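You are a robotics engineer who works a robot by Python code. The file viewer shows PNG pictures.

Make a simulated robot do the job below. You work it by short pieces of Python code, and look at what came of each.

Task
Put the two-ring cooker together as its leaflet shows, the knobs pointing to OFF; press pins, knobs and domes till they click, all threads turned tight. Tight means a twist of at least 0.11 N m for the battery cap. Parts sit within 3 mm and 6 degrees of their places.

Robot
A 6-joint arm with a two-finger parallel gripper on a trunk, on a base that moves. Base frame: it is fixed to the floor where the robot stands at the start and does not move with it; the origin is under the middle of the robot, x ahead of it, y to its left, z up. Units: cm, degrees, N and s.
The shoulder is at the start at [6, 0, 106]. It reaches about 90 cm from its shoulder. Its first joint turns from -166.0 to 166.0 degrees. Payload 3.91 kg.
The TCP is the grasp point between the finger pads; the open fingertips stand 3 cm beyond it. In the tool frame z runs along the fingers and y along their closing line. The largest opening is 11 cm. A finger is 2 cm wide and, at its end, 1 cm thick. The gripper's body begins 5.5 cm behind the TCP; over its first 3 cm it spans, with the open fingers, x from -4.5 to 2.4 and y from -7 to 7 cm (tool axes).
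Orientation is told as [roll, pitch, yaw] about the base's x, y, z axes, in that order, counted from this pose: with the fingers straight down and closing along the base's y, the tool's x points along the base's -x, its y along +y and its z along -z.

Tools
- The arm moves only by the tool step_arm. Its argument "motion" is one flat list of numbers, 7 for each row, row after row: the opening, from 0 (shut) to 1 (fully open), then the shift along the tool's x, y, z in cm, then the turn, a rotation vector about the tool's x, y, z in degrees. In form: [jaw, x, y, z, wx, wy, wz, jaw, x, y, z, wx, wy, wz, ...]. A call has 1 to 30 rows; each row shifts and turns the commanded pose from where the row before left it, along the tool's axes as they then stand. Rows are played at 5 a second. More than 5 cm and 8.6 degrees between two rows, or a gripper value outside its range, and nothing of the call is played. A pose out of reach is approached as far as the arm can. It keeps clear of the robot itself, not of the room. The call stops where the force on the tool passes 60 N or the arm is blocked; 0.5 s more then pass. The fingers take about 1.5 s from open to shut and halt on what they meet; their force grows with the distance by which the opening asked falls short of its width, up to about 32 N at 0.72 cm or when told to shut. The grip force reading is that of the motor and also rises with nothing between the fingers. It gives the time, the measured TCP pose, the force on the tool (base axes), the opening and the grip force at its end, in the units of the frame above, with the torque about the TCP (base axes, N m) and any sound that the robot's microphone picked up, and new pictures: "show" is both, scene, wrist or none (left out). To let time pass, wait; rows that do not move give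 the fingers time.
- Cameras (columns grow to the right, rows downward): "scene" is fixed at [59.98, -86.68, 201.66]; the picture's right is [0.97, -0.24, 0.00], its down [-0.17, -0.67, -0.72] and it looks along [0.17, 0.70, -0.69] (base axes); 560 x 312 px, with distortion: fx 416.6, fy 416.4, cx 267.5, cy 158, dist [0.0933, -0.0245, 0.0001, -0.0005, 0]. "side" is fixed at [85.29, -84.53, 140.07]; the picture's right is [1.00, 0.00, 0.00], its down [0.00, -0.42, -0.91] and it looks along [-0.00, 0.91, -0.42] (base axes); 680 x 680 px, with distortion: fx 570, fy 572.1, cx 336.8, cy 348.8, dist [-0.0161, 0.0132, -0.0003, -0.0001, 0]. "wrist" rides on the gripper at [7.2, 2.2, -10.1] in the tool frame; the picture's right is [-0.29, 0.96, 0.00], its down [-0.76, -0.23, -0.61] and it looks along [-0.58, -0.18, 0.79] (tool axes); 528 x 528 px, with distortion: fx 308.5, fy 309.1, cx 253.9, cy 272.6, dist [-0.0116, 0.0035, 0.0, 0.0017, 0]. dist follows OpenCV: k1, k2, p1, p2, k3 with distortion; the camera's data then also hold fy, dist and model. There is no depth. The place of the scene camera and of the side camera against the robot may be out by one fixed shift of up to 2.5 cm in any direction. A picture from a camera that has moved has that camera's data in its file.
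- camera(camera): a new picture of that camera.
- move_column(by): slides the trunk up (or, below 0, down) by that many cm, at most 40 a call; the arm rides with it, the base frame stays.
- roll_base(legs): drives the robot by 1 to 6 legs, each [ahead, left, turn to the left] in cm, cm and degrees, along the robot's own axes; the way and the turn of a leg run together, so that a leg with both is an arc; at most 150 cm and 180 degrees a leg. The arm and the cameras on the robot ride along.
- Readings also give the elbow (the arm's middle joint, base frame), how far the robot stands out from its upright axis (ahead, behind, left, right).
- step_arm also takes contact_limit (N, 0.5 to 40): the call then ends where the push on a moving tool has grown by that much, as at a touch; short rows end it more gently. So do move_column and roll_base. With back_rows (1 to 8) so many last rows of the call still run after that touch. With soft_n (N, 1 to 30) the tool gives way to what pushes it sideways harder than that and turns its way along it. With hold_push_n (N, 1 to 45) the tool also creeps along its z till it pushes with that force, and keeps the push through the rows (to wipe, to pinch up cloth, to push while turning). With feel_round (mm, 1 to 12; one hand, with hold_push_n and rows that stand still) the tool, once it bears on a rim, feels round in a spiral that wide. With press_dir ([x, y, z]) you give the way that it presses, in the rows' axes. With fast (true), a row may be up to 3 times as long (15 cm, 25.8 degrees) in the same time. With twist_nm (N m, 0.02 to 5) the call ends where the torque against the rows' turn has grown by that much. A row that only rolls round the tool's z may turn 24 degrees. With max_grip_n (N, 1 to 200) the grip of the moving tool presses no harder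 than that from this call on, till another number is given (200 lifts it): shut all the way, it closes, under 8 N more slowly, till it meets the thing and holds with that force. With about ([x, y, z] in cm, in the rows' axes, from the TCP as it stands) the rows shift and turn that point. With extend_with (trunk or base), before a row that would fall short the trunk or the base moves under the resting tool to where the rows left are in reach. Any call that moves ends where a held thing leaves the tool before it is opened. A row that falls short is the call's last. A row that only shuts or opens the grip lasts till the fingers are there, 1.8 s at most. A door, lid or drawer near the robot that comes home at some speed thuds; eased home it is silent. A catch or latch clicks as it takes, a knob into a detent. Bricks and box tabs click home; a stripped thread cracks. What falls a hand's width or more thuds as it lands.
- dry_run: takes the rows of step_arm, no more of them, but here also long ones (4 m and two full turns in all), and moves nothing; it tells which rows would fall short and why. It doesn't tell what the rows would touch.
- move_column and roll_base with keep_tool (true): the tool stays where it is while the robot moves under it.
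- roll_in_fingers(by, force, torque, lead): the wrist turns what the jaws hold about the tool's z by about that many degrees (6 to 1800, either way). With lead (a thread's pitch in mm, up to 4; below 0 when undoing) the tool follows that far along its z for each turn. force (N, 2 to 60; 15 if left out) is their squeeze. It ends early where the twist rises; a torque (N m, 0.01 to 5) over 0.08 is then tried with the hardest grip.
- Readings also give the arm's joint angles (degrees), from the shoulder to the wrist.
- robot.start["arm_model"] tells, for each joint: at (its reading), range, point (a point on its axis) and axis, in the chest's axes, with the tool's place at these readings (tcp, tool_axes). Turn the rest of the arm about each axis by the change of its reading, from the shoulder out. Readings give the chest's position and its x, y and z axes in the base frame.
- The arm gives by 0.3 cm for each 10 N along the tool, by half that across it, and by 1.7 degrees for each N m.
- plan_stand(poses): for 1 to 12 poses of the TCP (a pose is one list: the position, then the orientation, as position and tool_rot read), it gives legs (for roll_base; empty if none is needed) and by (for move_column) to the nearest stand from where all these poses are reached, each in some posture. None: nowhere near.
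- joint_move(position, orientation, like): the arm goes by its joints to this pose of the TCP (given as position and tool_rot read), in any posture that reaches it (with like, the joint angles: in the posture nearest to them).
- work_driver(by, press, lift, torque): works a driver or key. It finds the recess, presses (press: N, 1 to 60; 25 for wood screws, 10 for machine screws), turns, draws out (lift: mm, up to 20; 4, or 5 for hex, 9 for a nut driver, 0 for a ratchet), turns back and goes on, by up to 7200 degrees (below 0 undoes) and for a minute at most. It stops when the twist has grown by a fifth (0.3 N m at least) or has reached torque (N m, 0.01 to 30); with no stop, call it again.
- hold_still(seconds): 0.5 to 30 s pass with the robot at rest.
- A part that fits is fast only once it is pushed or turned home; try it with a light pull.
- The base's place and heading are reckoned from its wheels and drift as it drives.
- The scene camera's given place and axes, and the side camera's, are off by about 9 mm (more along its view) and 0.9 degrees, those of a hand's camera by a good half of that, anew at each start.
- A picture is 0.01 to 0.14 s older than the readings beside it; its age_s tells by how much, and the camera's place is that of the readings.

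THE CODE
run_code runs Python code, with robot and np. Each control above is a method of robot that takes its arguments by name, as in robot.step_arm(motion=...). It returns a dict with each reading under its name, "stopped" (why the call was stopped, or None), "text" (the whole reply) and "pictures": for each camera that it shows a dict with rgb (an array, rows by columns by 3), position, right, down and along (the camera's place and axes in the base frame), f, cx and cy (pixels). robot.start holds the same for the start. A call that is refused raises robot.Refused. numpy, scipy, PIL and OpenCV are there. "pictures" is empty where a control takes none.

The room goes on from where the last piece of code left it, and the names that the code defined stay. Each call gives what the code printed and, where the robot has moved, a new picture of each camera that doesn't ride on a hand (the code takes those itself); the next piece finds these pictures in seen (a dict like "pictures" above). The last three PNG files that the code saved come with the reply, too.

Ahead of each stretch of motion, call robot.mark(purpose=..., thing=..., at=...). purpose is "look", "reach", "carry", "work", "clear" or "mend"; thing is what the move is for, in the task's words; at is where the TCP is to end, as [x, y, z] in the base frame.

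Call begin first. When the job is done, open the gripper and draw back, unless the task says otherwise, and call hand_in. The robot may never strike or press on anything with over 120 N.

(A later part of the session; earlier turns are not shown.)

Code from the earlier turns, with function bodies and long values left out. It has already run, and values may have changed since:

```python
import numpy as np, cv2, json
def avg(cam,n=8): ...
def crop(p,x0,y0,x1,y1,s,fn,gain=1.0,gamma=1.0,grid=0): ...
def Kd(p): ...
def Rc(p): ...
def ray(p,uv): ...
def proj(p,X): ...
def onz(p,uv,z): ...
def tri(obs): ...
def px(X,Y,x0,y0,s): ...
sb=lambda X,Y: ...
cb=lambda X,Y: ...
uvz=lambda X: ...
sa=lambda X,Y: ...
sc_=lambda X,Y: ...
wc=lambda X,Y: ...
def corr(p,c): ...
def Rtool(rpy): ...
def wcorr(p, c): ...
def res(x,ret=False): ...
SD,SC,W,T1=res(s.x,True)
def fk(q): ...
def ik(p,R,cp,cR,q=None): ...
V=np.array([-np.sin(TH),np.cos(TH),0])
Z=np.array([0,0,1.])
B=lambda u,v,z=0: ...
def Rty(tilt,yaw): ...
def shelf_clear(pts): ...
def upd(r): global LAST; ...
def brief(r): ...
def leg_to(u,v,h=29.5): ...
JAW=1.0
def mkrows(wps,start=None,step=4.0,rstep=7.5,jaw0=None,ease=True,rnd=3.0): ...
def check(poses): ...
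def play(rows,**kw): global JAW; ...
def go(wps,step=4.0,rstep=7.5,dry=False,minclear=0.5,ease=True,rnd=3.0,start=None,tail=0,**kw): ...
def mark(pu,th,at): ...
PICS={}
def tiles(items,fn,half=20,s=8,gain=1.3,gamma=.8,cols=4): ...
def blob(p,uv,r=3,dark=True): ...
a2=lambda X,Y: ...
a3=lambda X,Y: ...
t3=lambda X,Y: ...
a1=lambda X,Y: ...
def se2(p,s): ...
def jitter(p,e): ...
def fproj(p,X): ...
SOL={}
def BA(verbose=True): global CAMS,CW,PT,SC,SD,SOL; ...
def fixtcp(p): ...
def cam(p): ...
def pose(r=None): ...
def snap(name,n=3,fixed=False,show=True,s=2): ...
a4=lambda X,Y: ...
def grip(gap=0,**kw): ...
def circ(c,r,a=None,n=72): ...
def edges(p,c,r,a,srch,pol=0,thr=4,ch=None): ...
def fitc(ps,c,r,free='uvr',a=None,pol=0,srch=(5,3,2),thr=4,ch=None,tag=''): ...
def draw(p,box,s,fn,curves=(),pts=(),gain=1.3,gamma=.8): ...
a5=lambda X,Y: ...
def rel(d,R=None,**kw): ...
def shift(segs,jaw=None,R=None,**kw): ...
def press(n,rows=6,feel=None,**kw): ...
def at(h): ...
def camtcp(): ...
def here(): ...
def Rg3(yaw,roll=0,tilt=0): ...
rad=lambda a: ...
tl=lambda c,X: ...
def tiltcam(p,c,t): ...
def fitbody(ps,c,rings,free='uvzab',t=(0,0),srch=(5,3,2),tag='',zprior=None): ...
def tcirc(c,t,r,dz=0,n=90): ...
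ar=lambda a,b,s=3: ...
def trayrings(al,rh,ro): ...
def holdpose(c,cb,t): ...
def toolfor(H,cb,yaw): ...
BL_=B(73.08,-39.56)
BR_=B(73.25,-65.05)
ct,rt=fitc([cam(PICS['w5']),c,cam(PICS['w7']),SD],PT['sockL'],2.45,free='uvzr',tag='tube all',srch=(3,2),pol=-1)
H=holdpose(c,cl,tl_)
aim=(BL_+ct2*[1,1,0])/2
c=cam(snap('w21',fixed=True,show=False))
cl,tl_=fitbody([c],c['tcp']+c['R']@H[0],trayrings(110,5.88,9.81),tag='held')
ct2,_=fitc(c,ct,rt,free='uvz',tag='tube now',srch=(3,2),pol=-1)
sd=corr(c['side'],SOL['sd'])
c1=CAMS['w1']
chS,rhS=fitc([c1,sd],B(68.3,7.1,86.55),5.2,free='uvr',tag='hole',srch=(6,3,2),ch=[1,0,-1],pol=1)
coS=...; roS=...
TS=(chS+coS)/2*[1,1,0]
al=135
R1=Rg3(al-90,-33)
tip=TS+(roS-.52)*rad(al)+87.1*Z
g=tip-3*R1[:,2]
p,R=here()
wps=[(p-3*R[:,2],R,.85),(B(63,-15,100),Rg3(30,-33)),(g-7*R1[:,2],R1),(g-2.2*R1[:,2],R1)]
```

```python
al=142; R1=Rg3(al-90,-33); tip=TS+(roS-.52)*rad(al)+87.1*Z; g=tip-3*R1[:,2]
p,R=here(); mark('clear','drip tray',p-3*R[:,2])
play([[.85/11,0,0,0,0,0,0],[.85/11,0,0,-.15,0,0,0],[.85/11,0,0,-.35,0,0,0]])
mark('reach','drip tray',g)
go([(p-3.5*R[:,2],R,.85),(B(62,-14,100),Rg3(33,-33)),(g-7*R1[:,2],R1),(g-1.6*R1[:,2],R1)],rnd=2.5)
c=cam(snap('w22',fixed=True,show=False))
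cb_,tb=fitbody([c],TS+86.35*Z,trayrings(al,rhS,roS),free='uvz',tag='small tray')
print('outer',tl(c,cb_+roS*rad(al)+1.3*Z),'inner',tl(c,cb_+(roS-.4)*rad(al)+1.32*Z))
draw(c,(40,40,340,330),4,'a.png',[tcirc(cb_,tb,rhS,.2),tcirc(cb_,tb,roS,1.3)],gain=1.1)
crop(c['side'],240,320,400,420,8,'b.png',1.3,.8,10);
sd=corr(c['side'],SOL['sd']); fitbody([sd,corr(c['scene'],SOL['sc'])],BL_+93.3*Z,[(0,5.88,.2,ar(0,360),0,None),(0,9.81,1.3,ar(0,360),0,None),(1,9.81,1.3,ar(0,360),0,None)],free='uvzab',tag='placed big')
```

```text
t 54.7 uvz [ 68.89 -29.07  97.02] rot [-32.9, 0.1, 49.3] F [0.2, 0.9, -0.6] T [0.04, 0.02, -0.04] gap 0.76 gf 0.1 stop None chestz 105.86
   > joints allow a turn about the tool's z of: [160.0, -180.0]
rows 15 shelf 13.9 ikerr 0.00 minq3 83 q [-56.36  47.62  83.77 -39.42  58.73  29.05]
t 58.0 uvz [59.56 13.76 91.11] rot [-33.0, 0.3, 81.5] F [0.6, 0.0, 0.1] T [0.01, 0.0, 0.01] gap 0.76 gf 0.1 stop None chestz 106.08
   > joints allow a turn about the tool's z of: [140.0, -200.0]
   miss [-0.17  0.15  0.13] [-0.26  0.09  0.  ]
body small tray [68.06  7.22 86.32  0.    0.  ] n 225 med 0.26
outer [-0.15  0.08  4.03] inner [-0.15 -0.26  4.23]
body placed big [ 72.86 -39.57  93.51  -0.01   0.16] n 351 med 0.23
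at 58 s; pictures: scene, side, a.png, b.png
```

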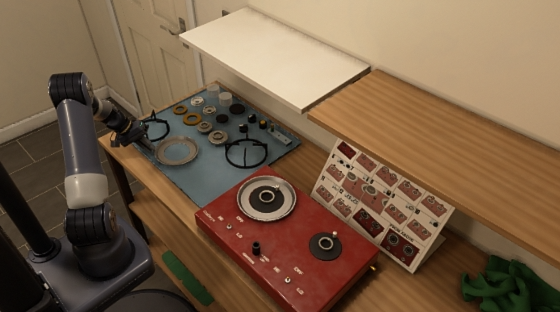

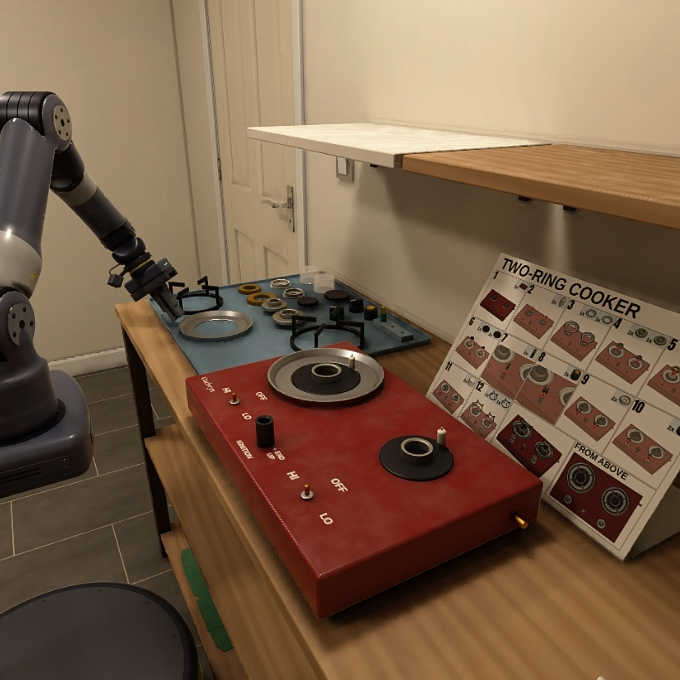

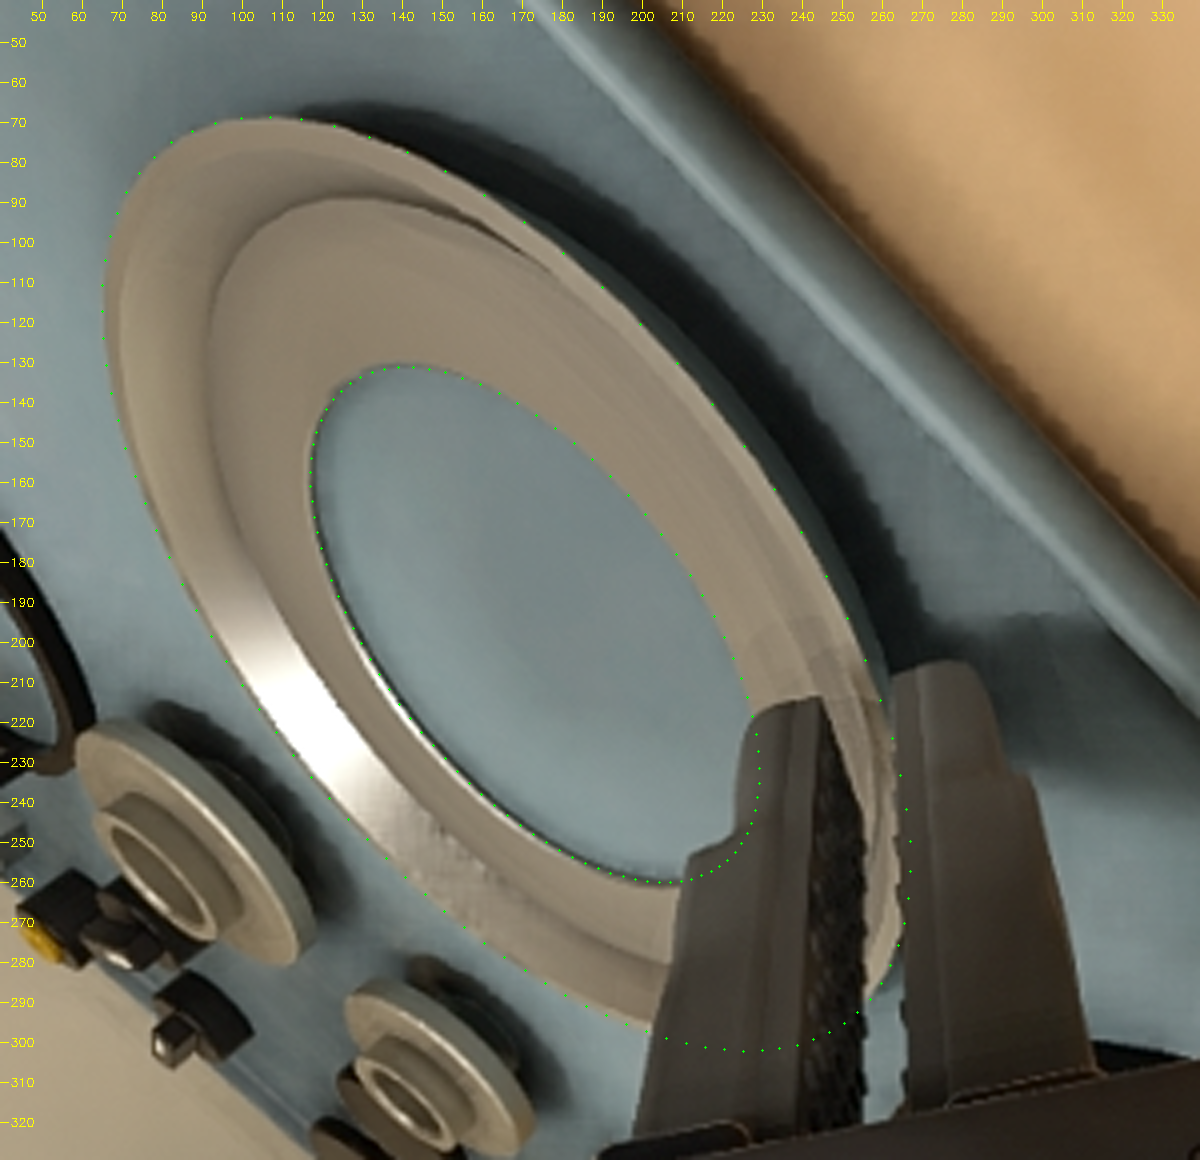

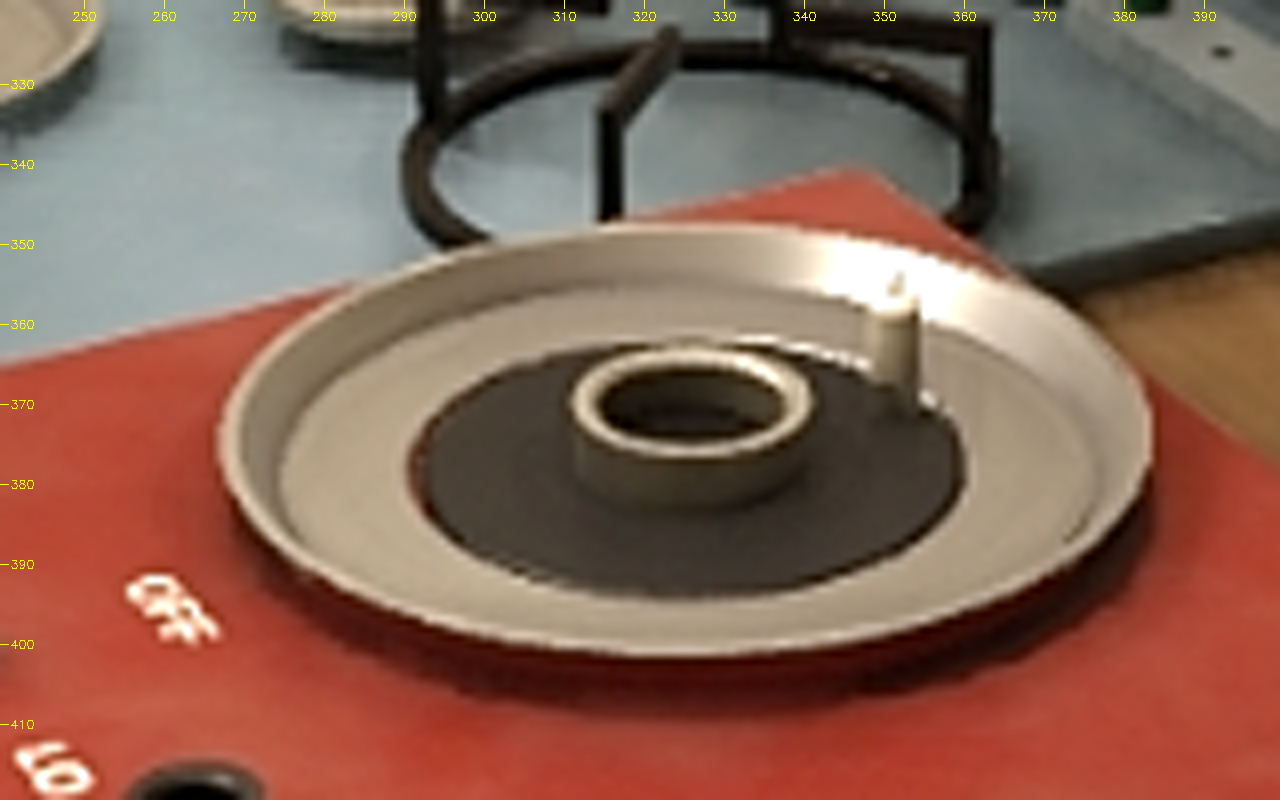

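```python
j=JAW
r=play([[j,-.15,-.07,.5,0,0,0],[j,0,0,.4,0,0,0]]+[[j,0,0,.25,0,0,0]]*4,contact_limit=4); print('tips',at(np.array([0,0,3.])))
c=cam(snap('w23',show=False))
cb_,tb=fitbody([c],TS+86.35*Z,trayrings(al,rhS,roS),free='uvzab',tag='small tray')
o=tl(c,cb_+roS*rad(al)+1.3*Z); i_=tl(c,cb_+(roS-.4)*rad(al)+1.32*Z); print(o,i_)
if at(np.array([0,0,3.]))[2]<87.35:
    dy=float(np.clip((o[1]+i_[1])/2,-.12,0))
    play([[.4/11,0,dy,0,0,0,0],[.4/11,0,0,.1,0,0,0],[.4/11,0,0,.1,0,0,0],[0,0,0,0,0,0,0]]); print('tips',at(np.array([0,0,3.])))
    mark('carry','drip tray',BR_+9.5*V+96.6*Z)
    shift([(B(0,0,2.0),3)])
    c=cam(snap('w24',fixed=True,show=False))
    cl,tl_=fitbody([c],cb_+2*Z,trayrings(al,rhS,roS),tag='lifted'); print(tl(c,cl))
    draw(c,(20,40,300,330),4,'a.png',[tcirc(cl,tl_,rhS,.2),tcirc(cl,tl_,roS,1.3)],gain=1.1)
```

```text
t 60.0 uvz [60.52 13.11 89.7 ] rot [-33.0, 0.2, 81.5] F [-0.6, 0.7, -0.2] T [0.0, 0.01, -0.02] gap 0.76 gf 0.2 stop stopped in row 6: the force on the tool changed by as much as was asked; the commanded pose now lies on the row's line, as far along as the tool got chestz 106.07
   > joints allow a turn about the tool's z of: [140.0, -200.0]
   > stopped in row 6: the force on the tool changed by as much as was asked; the commanded pose now lies on the row's line, as far along as the tool got
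tips [61.78 12.17 87.16]
body small tray [68.33  7.15 86.17  0.02 -0.32] n 219 med 0.22
[-0.02  0.08  2.54] [-0.02 -0.26  2.74]
t 61.1 uvz [60.54 13.05 89.58] rot [-32.9, -0.1, 81.6] F [0.2, 1.5, 1.5] T [-0.08, 0.03, 0.02] gap 0.28 gf 32.1 stop None chestz 106.08
   > joints allow a turn about the tool's z of: [140.0, -200.0]
tips [61.91 12.05 87.07]
t 62.1 uvz [60.66 13.12 91.56] rot [-32.8, 0.1, 81.7] F [0.1, 0.4, 0.3] T [-0.01, 0.07, -0.02] gap 0.34 gf 32.0 stop None chestz 106.07
   > joints allow a turn about the tool's z of: [140.0, -200.0]
body lifted [68.44  6.91 88.19 -0.27 -0.83] n 219 med 0.19
[ 0.07 -6.49  8.1 ]
at 62 s; pictures: scene, side, a.png
```

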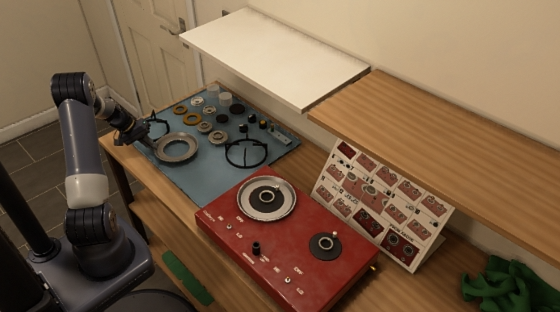

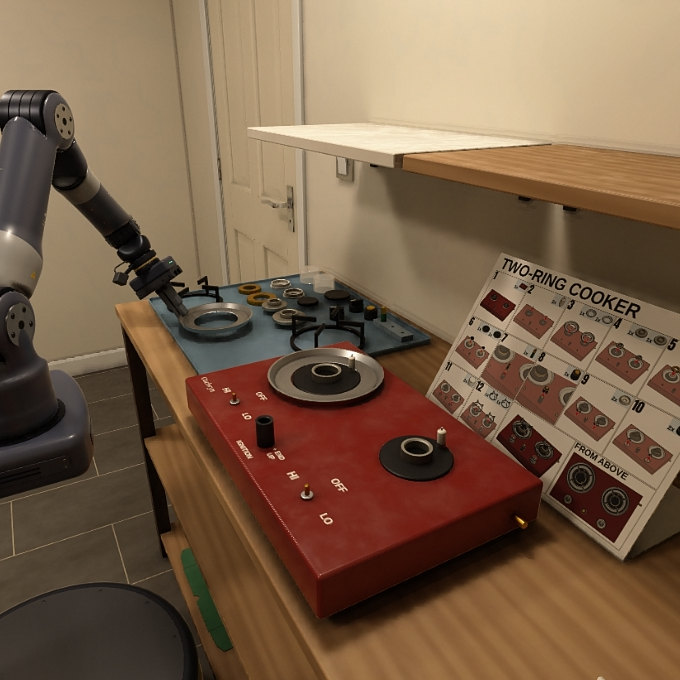

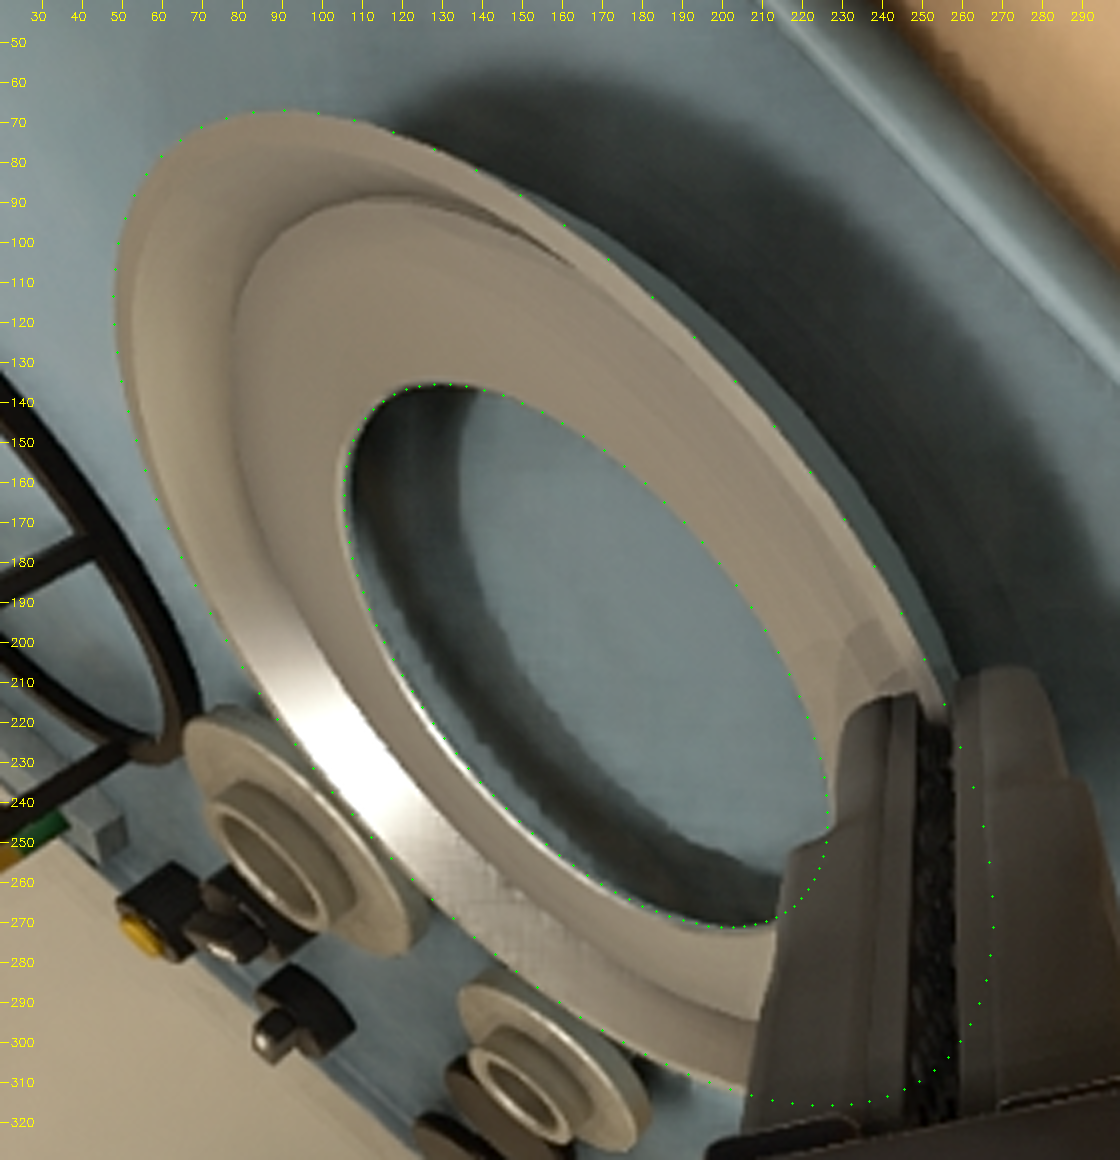

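```python
H=holdpose(c,cl,tl_)
go([toolfor(H,B(68.6,4,94),0),toolfor(H,B(70,-18,99.5),-15),toolfor(H,B(72,-45,100),-35),toolfor(H,BR_+B(.6,0,99.3),-45),toolfor(H,BR_+B(.6,0,97.3),-45)],step=3.6,rnd=3)
c=cam(snap('w25',fixed=True,show=False))
cl,tl_=fitbody([c],c['tcp']+c['R']@H[0],trayrings(97,rhS,roS),tag='held'); print(tl(c,cl))
ctR,rtR=fitc([c,cam(PICS['w11']),cam(PICS['w12']),SD],PT['sockR'],2.1,free='uvzr',tag='tubeR all',srch=(3,2),pol=-1)
ct2,_=fitc(c,ctR,rtR,free='uvz',tag='tube now',srch=(4,2),pol=-1)
draw(c,(20,40,400,330),4,'a.png',[tcirc(cl,tl_,rhS,.2),tcirc(cl,tl_,roS,1.3),circ(ct2,rtR)],gain=1.1);
```

```text
rows 23 shelf 6.3 ikerr 0.00 minq3 68 q [ 28.67  44.28  69.22 -33.55  52.15 -17.55]
t 67.6 uvz [ 72.74 -55.39 100.57] rot [-31.9, 0.0, 36.5] F [0.7, 0.0, 0.6] T [0.04, 0.05, 0.0] gap 0.27 gf 32.0 stop None chestz 106.04
   > joints allow a turn about the tool's z of: [190.0, -150.0]
   miss [-0.02 -0.1  -0.15] [ 0.19 -0.17 -0.08]
body held [ 73.76 -65.11  97.17   0.33  -0.16] n 230 med 0.19
[ 0.08 -6.45  8.05]
fit tubeR all [ 73.24 -65.04  95.18   2.1 ] n 355 med 0.21
fit tube now [ 73.27 -65.23  95.35   2.1 ] n 112 med 0.16
at 68 s; pictures: scene, side, a.png
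```

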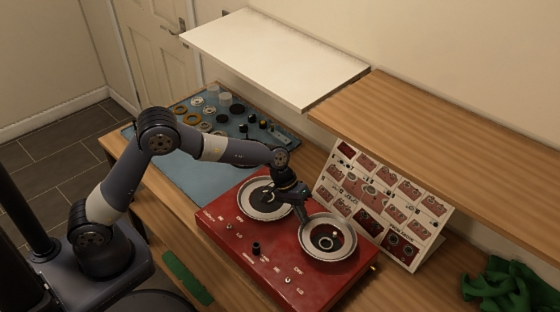

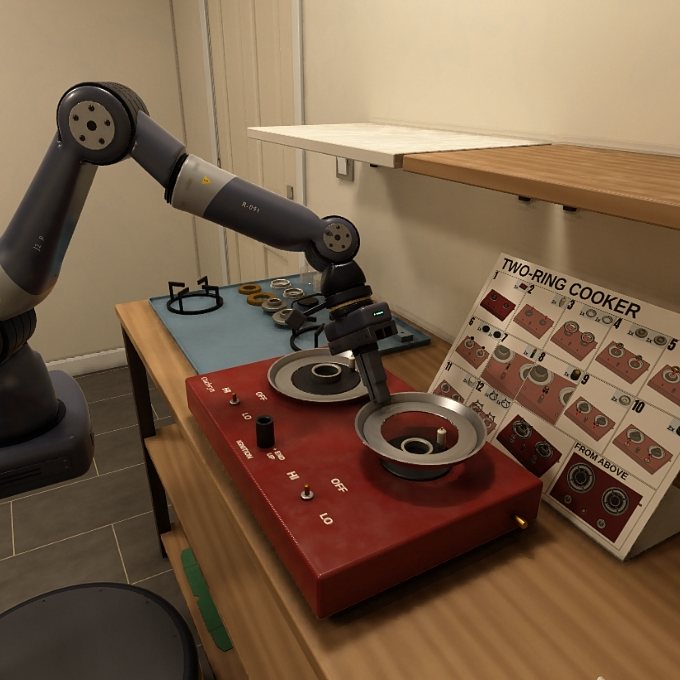

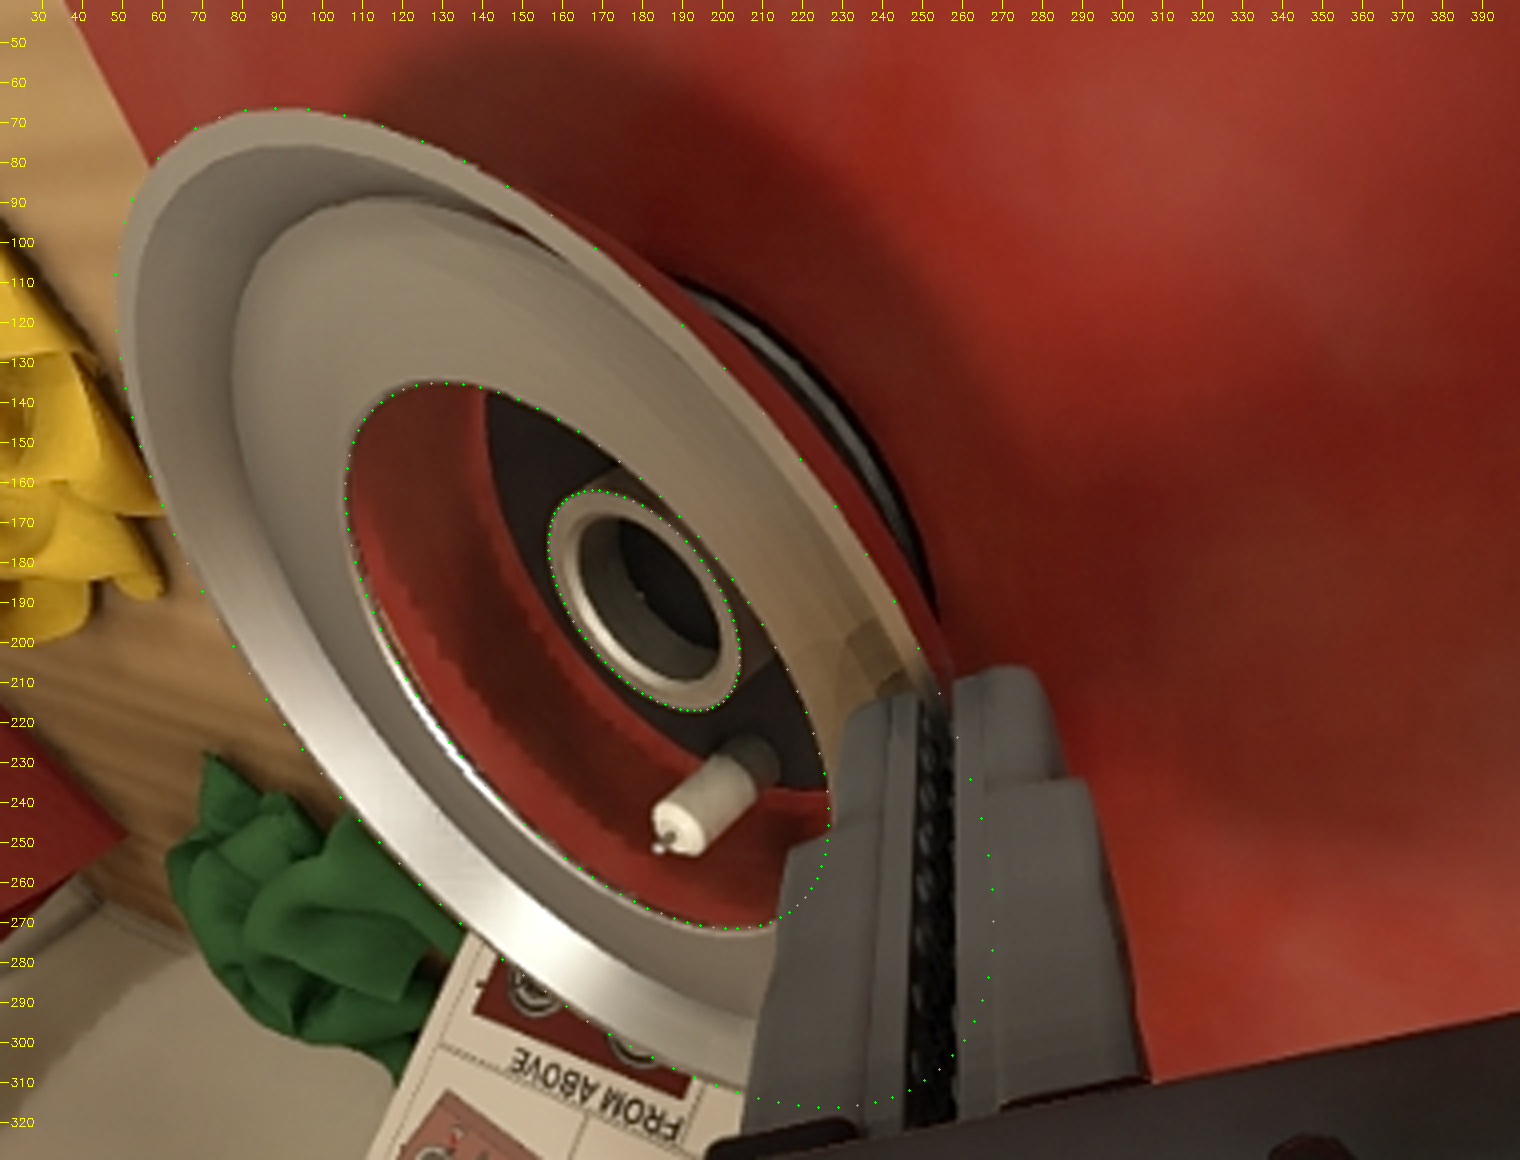

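```python
H=holdpose(c,cl,tl_); aim=B(73.3,-65.17)
go([toolfor(H,aim+B(.35,0,95.2),0),toolfor(H,aim+B(0,0,94.3),0)],step=1.0,rnd=.6,start=(c['tcp'],c['R']),contact_limit=4)
c=cam(snap('w26',fixed=True,show=False)); sd=corr(c['side'],SOL['sd'])
cl,tl_=fitbody([c],c['tcp']+c['R']@H[0],trayrings(97,rhS,roS),tag='held')
ct2,_=fitc(c,ctR,rtR,free='uvz',tag='tube now',srch=(3,2),pol=-1)
cs_,ts_=fitbody([sd],cl,[(0,rhS,.2,ar(0,360),0,None),(0,roS,1.3,ar(120,420),0,None)],free='uv',tag='side')
ct3,_=fitc(sd,ctR,rtR,free='uv',tag='tube side',srch=(3,2),pol=-1)
print(uvz(ct2-cl),uvz(ct3-cs_))
crop(c['side'],330,380,500,500,8,'b.png',1.3,.8,10);
```

```text
rows 4 shelf 7.8 ikerr 0.00 minq3 70 q [ 28.81  46.08  72.   -36.28  48.31 -13.83]
t 69.2 uvz [ 72.07 -55.36  97.82] rot [-32.0, 0.5, 36.5] F [1.1, 0.7, -1.7] T [0.02, 0.06, -0.01] gap 0.27 gf 32.6 stop None chestz 106.04
   > joints allow a turn about the tool's z of: [180.0, -150.0]
   miss [-0.17  0.13  0.11] [0.18 0.28 0.05]
body held [ 73.12 -64.98  94.33   0.31   0.19] n 231 med 0.19
fit tube now [ 73.15 -65.25  95.15   2.1 ] n 119 med 0.17
body side [ 73.28 -64.63  94.33   0.     0.  ] n 216 med 0.27
fit tube side [ 73.25 -65.03  95.18   2.1 ] n 120 med 0.14
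[ 0.03 -0.27  0.83] [-0.03 -0.4   0.85]
at 69 s; pictures: scene, side, b.png
```

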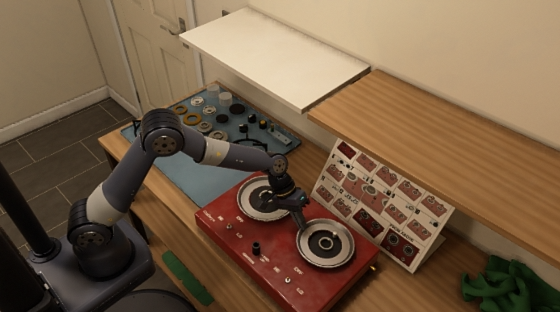

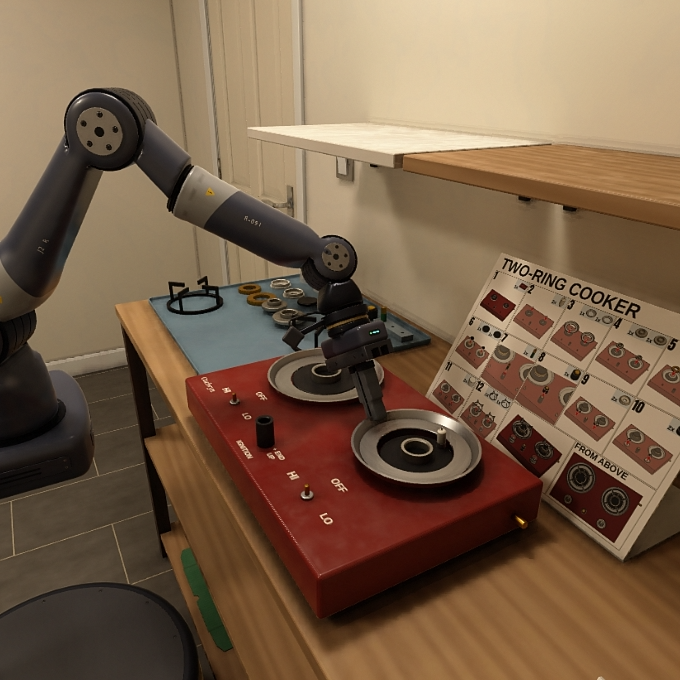

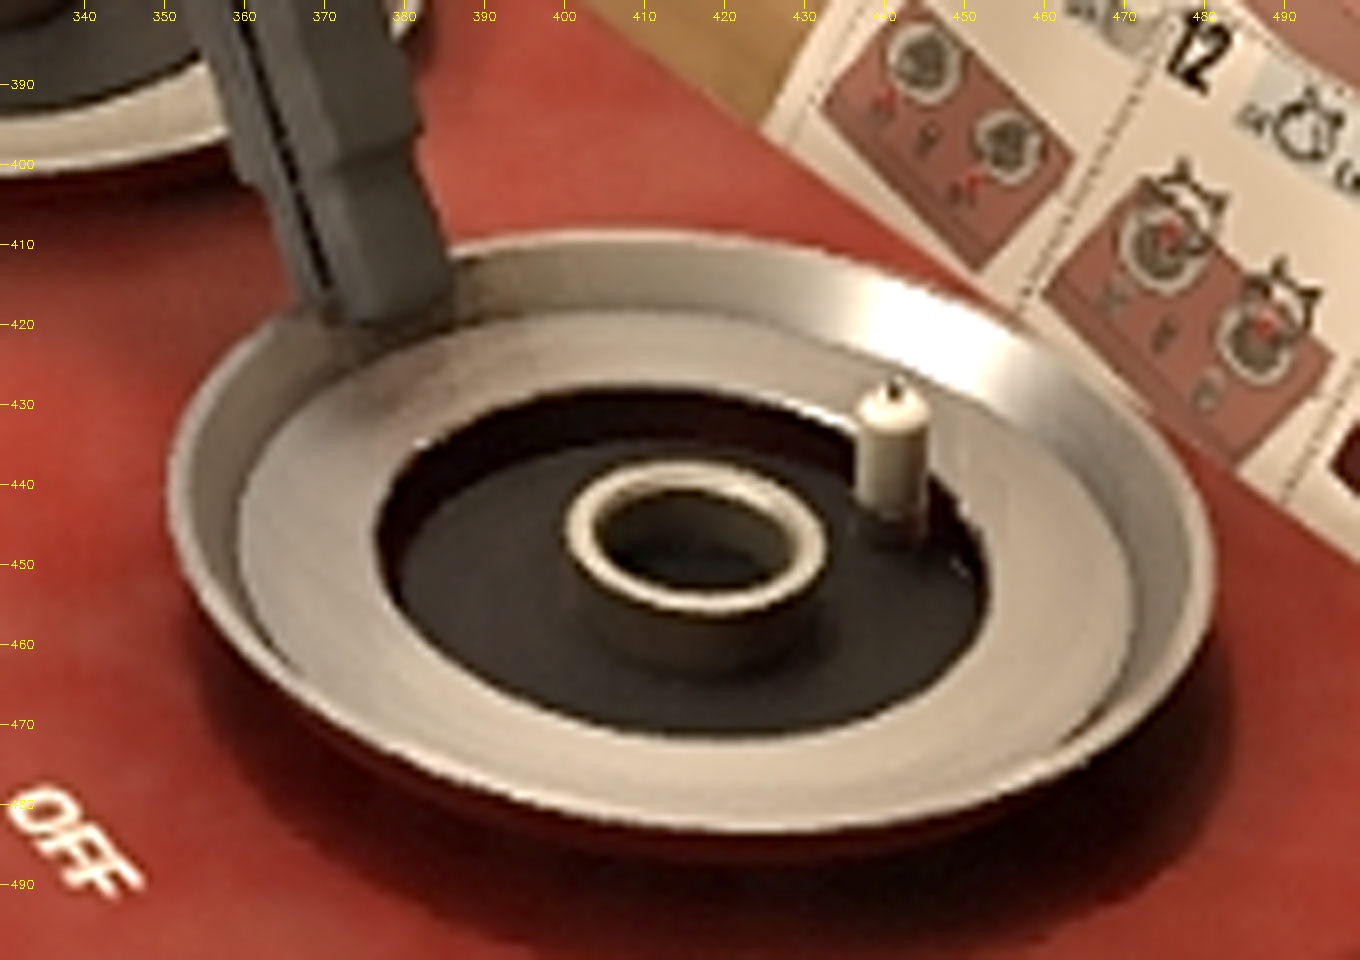

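```python
r=shift([(B(.02,-.29,-.2),1),(B(0,0,-1.2),6)],contact_limit=3); print('bottom',at(H[0]))
c=cam(snap('w27',fixed=True,show=False)); sd=corr(c['side'],SOL['sd'])
cl,tl_=fitbody([c],c['tcp']+c['R']@H[0],trayrings(97,rhS,roS),tag='held'); ct2,_=fitc(c,ctR,rtR,free='uvz',tag='tube now',srch=(3,2),pol=-1)
crop(c['side'],330,380,500,500,8,'b.png',1.3,.8,10)
crop(PICS['w22'],40,200,200,340,8,'a.png',1.3,.8,10);
```

```text
t 71.1 uvz [ 72.23 -55.56  96.75] rot [-32.0, 0.5, 36.5] F [0.3, 0.3, 0.6] T [0.05, -0.03, 0.01] gap 0.28 gf 31.4 stop stopped in row 7: the force on the tool changed by as much as was asked; the commanded pose now lies on the row's line, as far along as the tool got chestz 106.04
   > joints allow a turn about the tool's z of: [180.0, -160.0]
   > stopped in row 7: the force on the tool changed by as much as was asked; the commanded pose now lies on the row's line, as far along as the tool got
bottom [ 73.3  -65.29  93.37]
body held [ 73.28 -65.27  93.51  -0.2   -0.02] n 217 med 0.26
fit tube now [ 73.73 -66.12  94.72   2.1 ] n 107 med 0.42
at 71 s; pictures: scene, side, b.png, a.png
```

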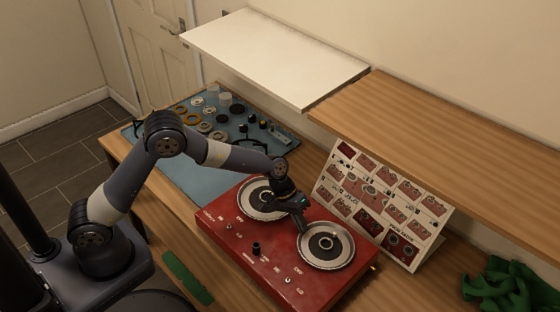

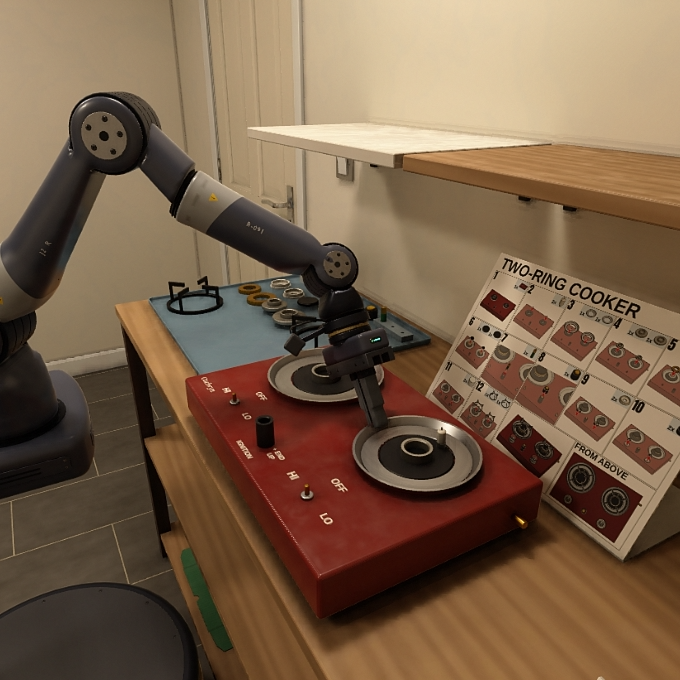

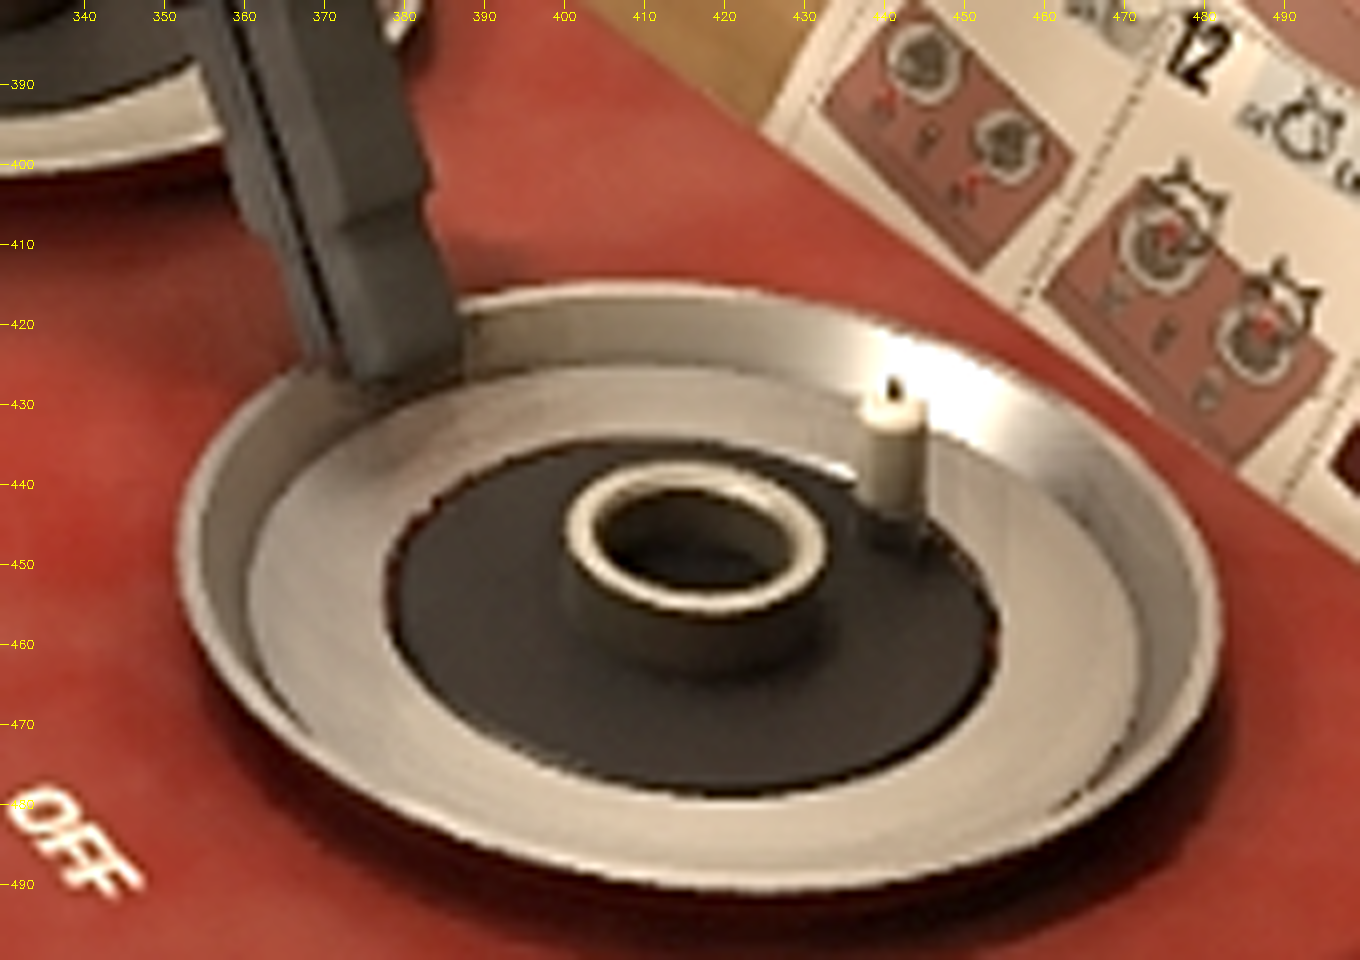

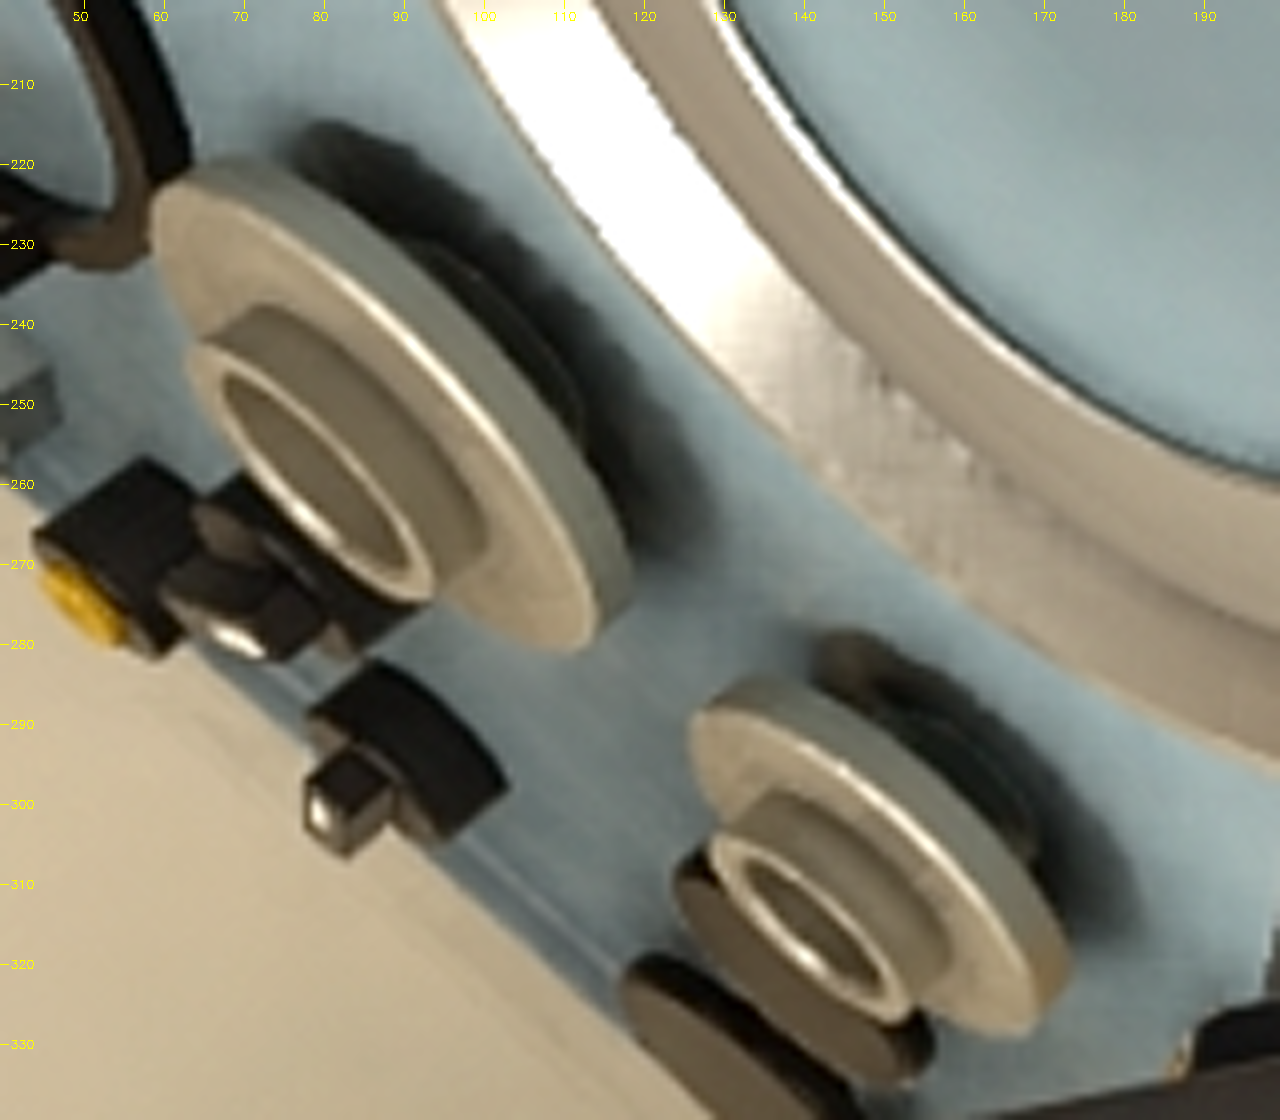

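```python
c22=cam(PICS['w22']); c1=CAMS['w1']
bc,brc=fitc([c22,SD,SC],PT['baseB'],1.95,free='uvzr',tag='baseB collar',srch=(3,2,1.5))
sc_c,src_=fitc([c22,SD,SC],PT['baseS'],1.55,free='uvzr',tag='baseS collar',srch=(3,2,1.5))
p,R=here(); mark('clear','drip tray',p-3*R[:,2])
play([[.85/11,0,0,0,0,0,0],[.85/11,0,0,-.15,0,0,0],[.85/11,0,0,-.35,0,0,0]])
R1=Rg3(15); g=bc*[1,1,0]+91.55*Z
mark('reach','burner base',g)
go([(p-4.5*R[:,2],R,.85),(B(70,-35,104),Rg3(8,-20),2.5),(B(74,-10,101.5),Rg3(14,-3),5.5),(g+B(-2,-.6,5.5),R1,6.0)],rnd=3)
c=cam(snap('w28',fixed=True,s=3))
crop(c['side'],330,380,500,500,8,'b.png',1.3,.8,10);
```

```text
fit baseB collar [84.67  1.16 89.35  1.94] n 313 med 0.42
fit baseS collar [84.25  9.98 89.46  1.17] n 317 med 0.34
t 72.8 uvz [ 72.12 -55.44  97.02] rot [-32.0, 0.5, 36.5] F [-0.1, -0.1, -0.1] T [-0.01, -0.01, -0.01] gap 0.78 gf 0.2 stop None chestz 106.04
   > joints allow a turn about the tool's z of: [180.0, -160.0]
rows 17 shelf 2.1 ikerr 0.00 minq3 45 q [-18.82  57.78  45.11  -0.05  77.08   4.46]
t 77.6 uvz [82.6   0.68 96.97] rot [-0.3, 0.1, 44.5] F [0.0, 0.3, -0.7] T [0.0, 0.0, 0.0] gap 5.95 gf 0.0 stop None chestz 105.94
   > joints allow a turn about the tool's z of: [160.0, -170.0]
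   miss [ 0.04  0.12 -0.08] [-0.32 -0.18  0.01]
at 78 s; pictures: scene, side, w.png, b.png
```

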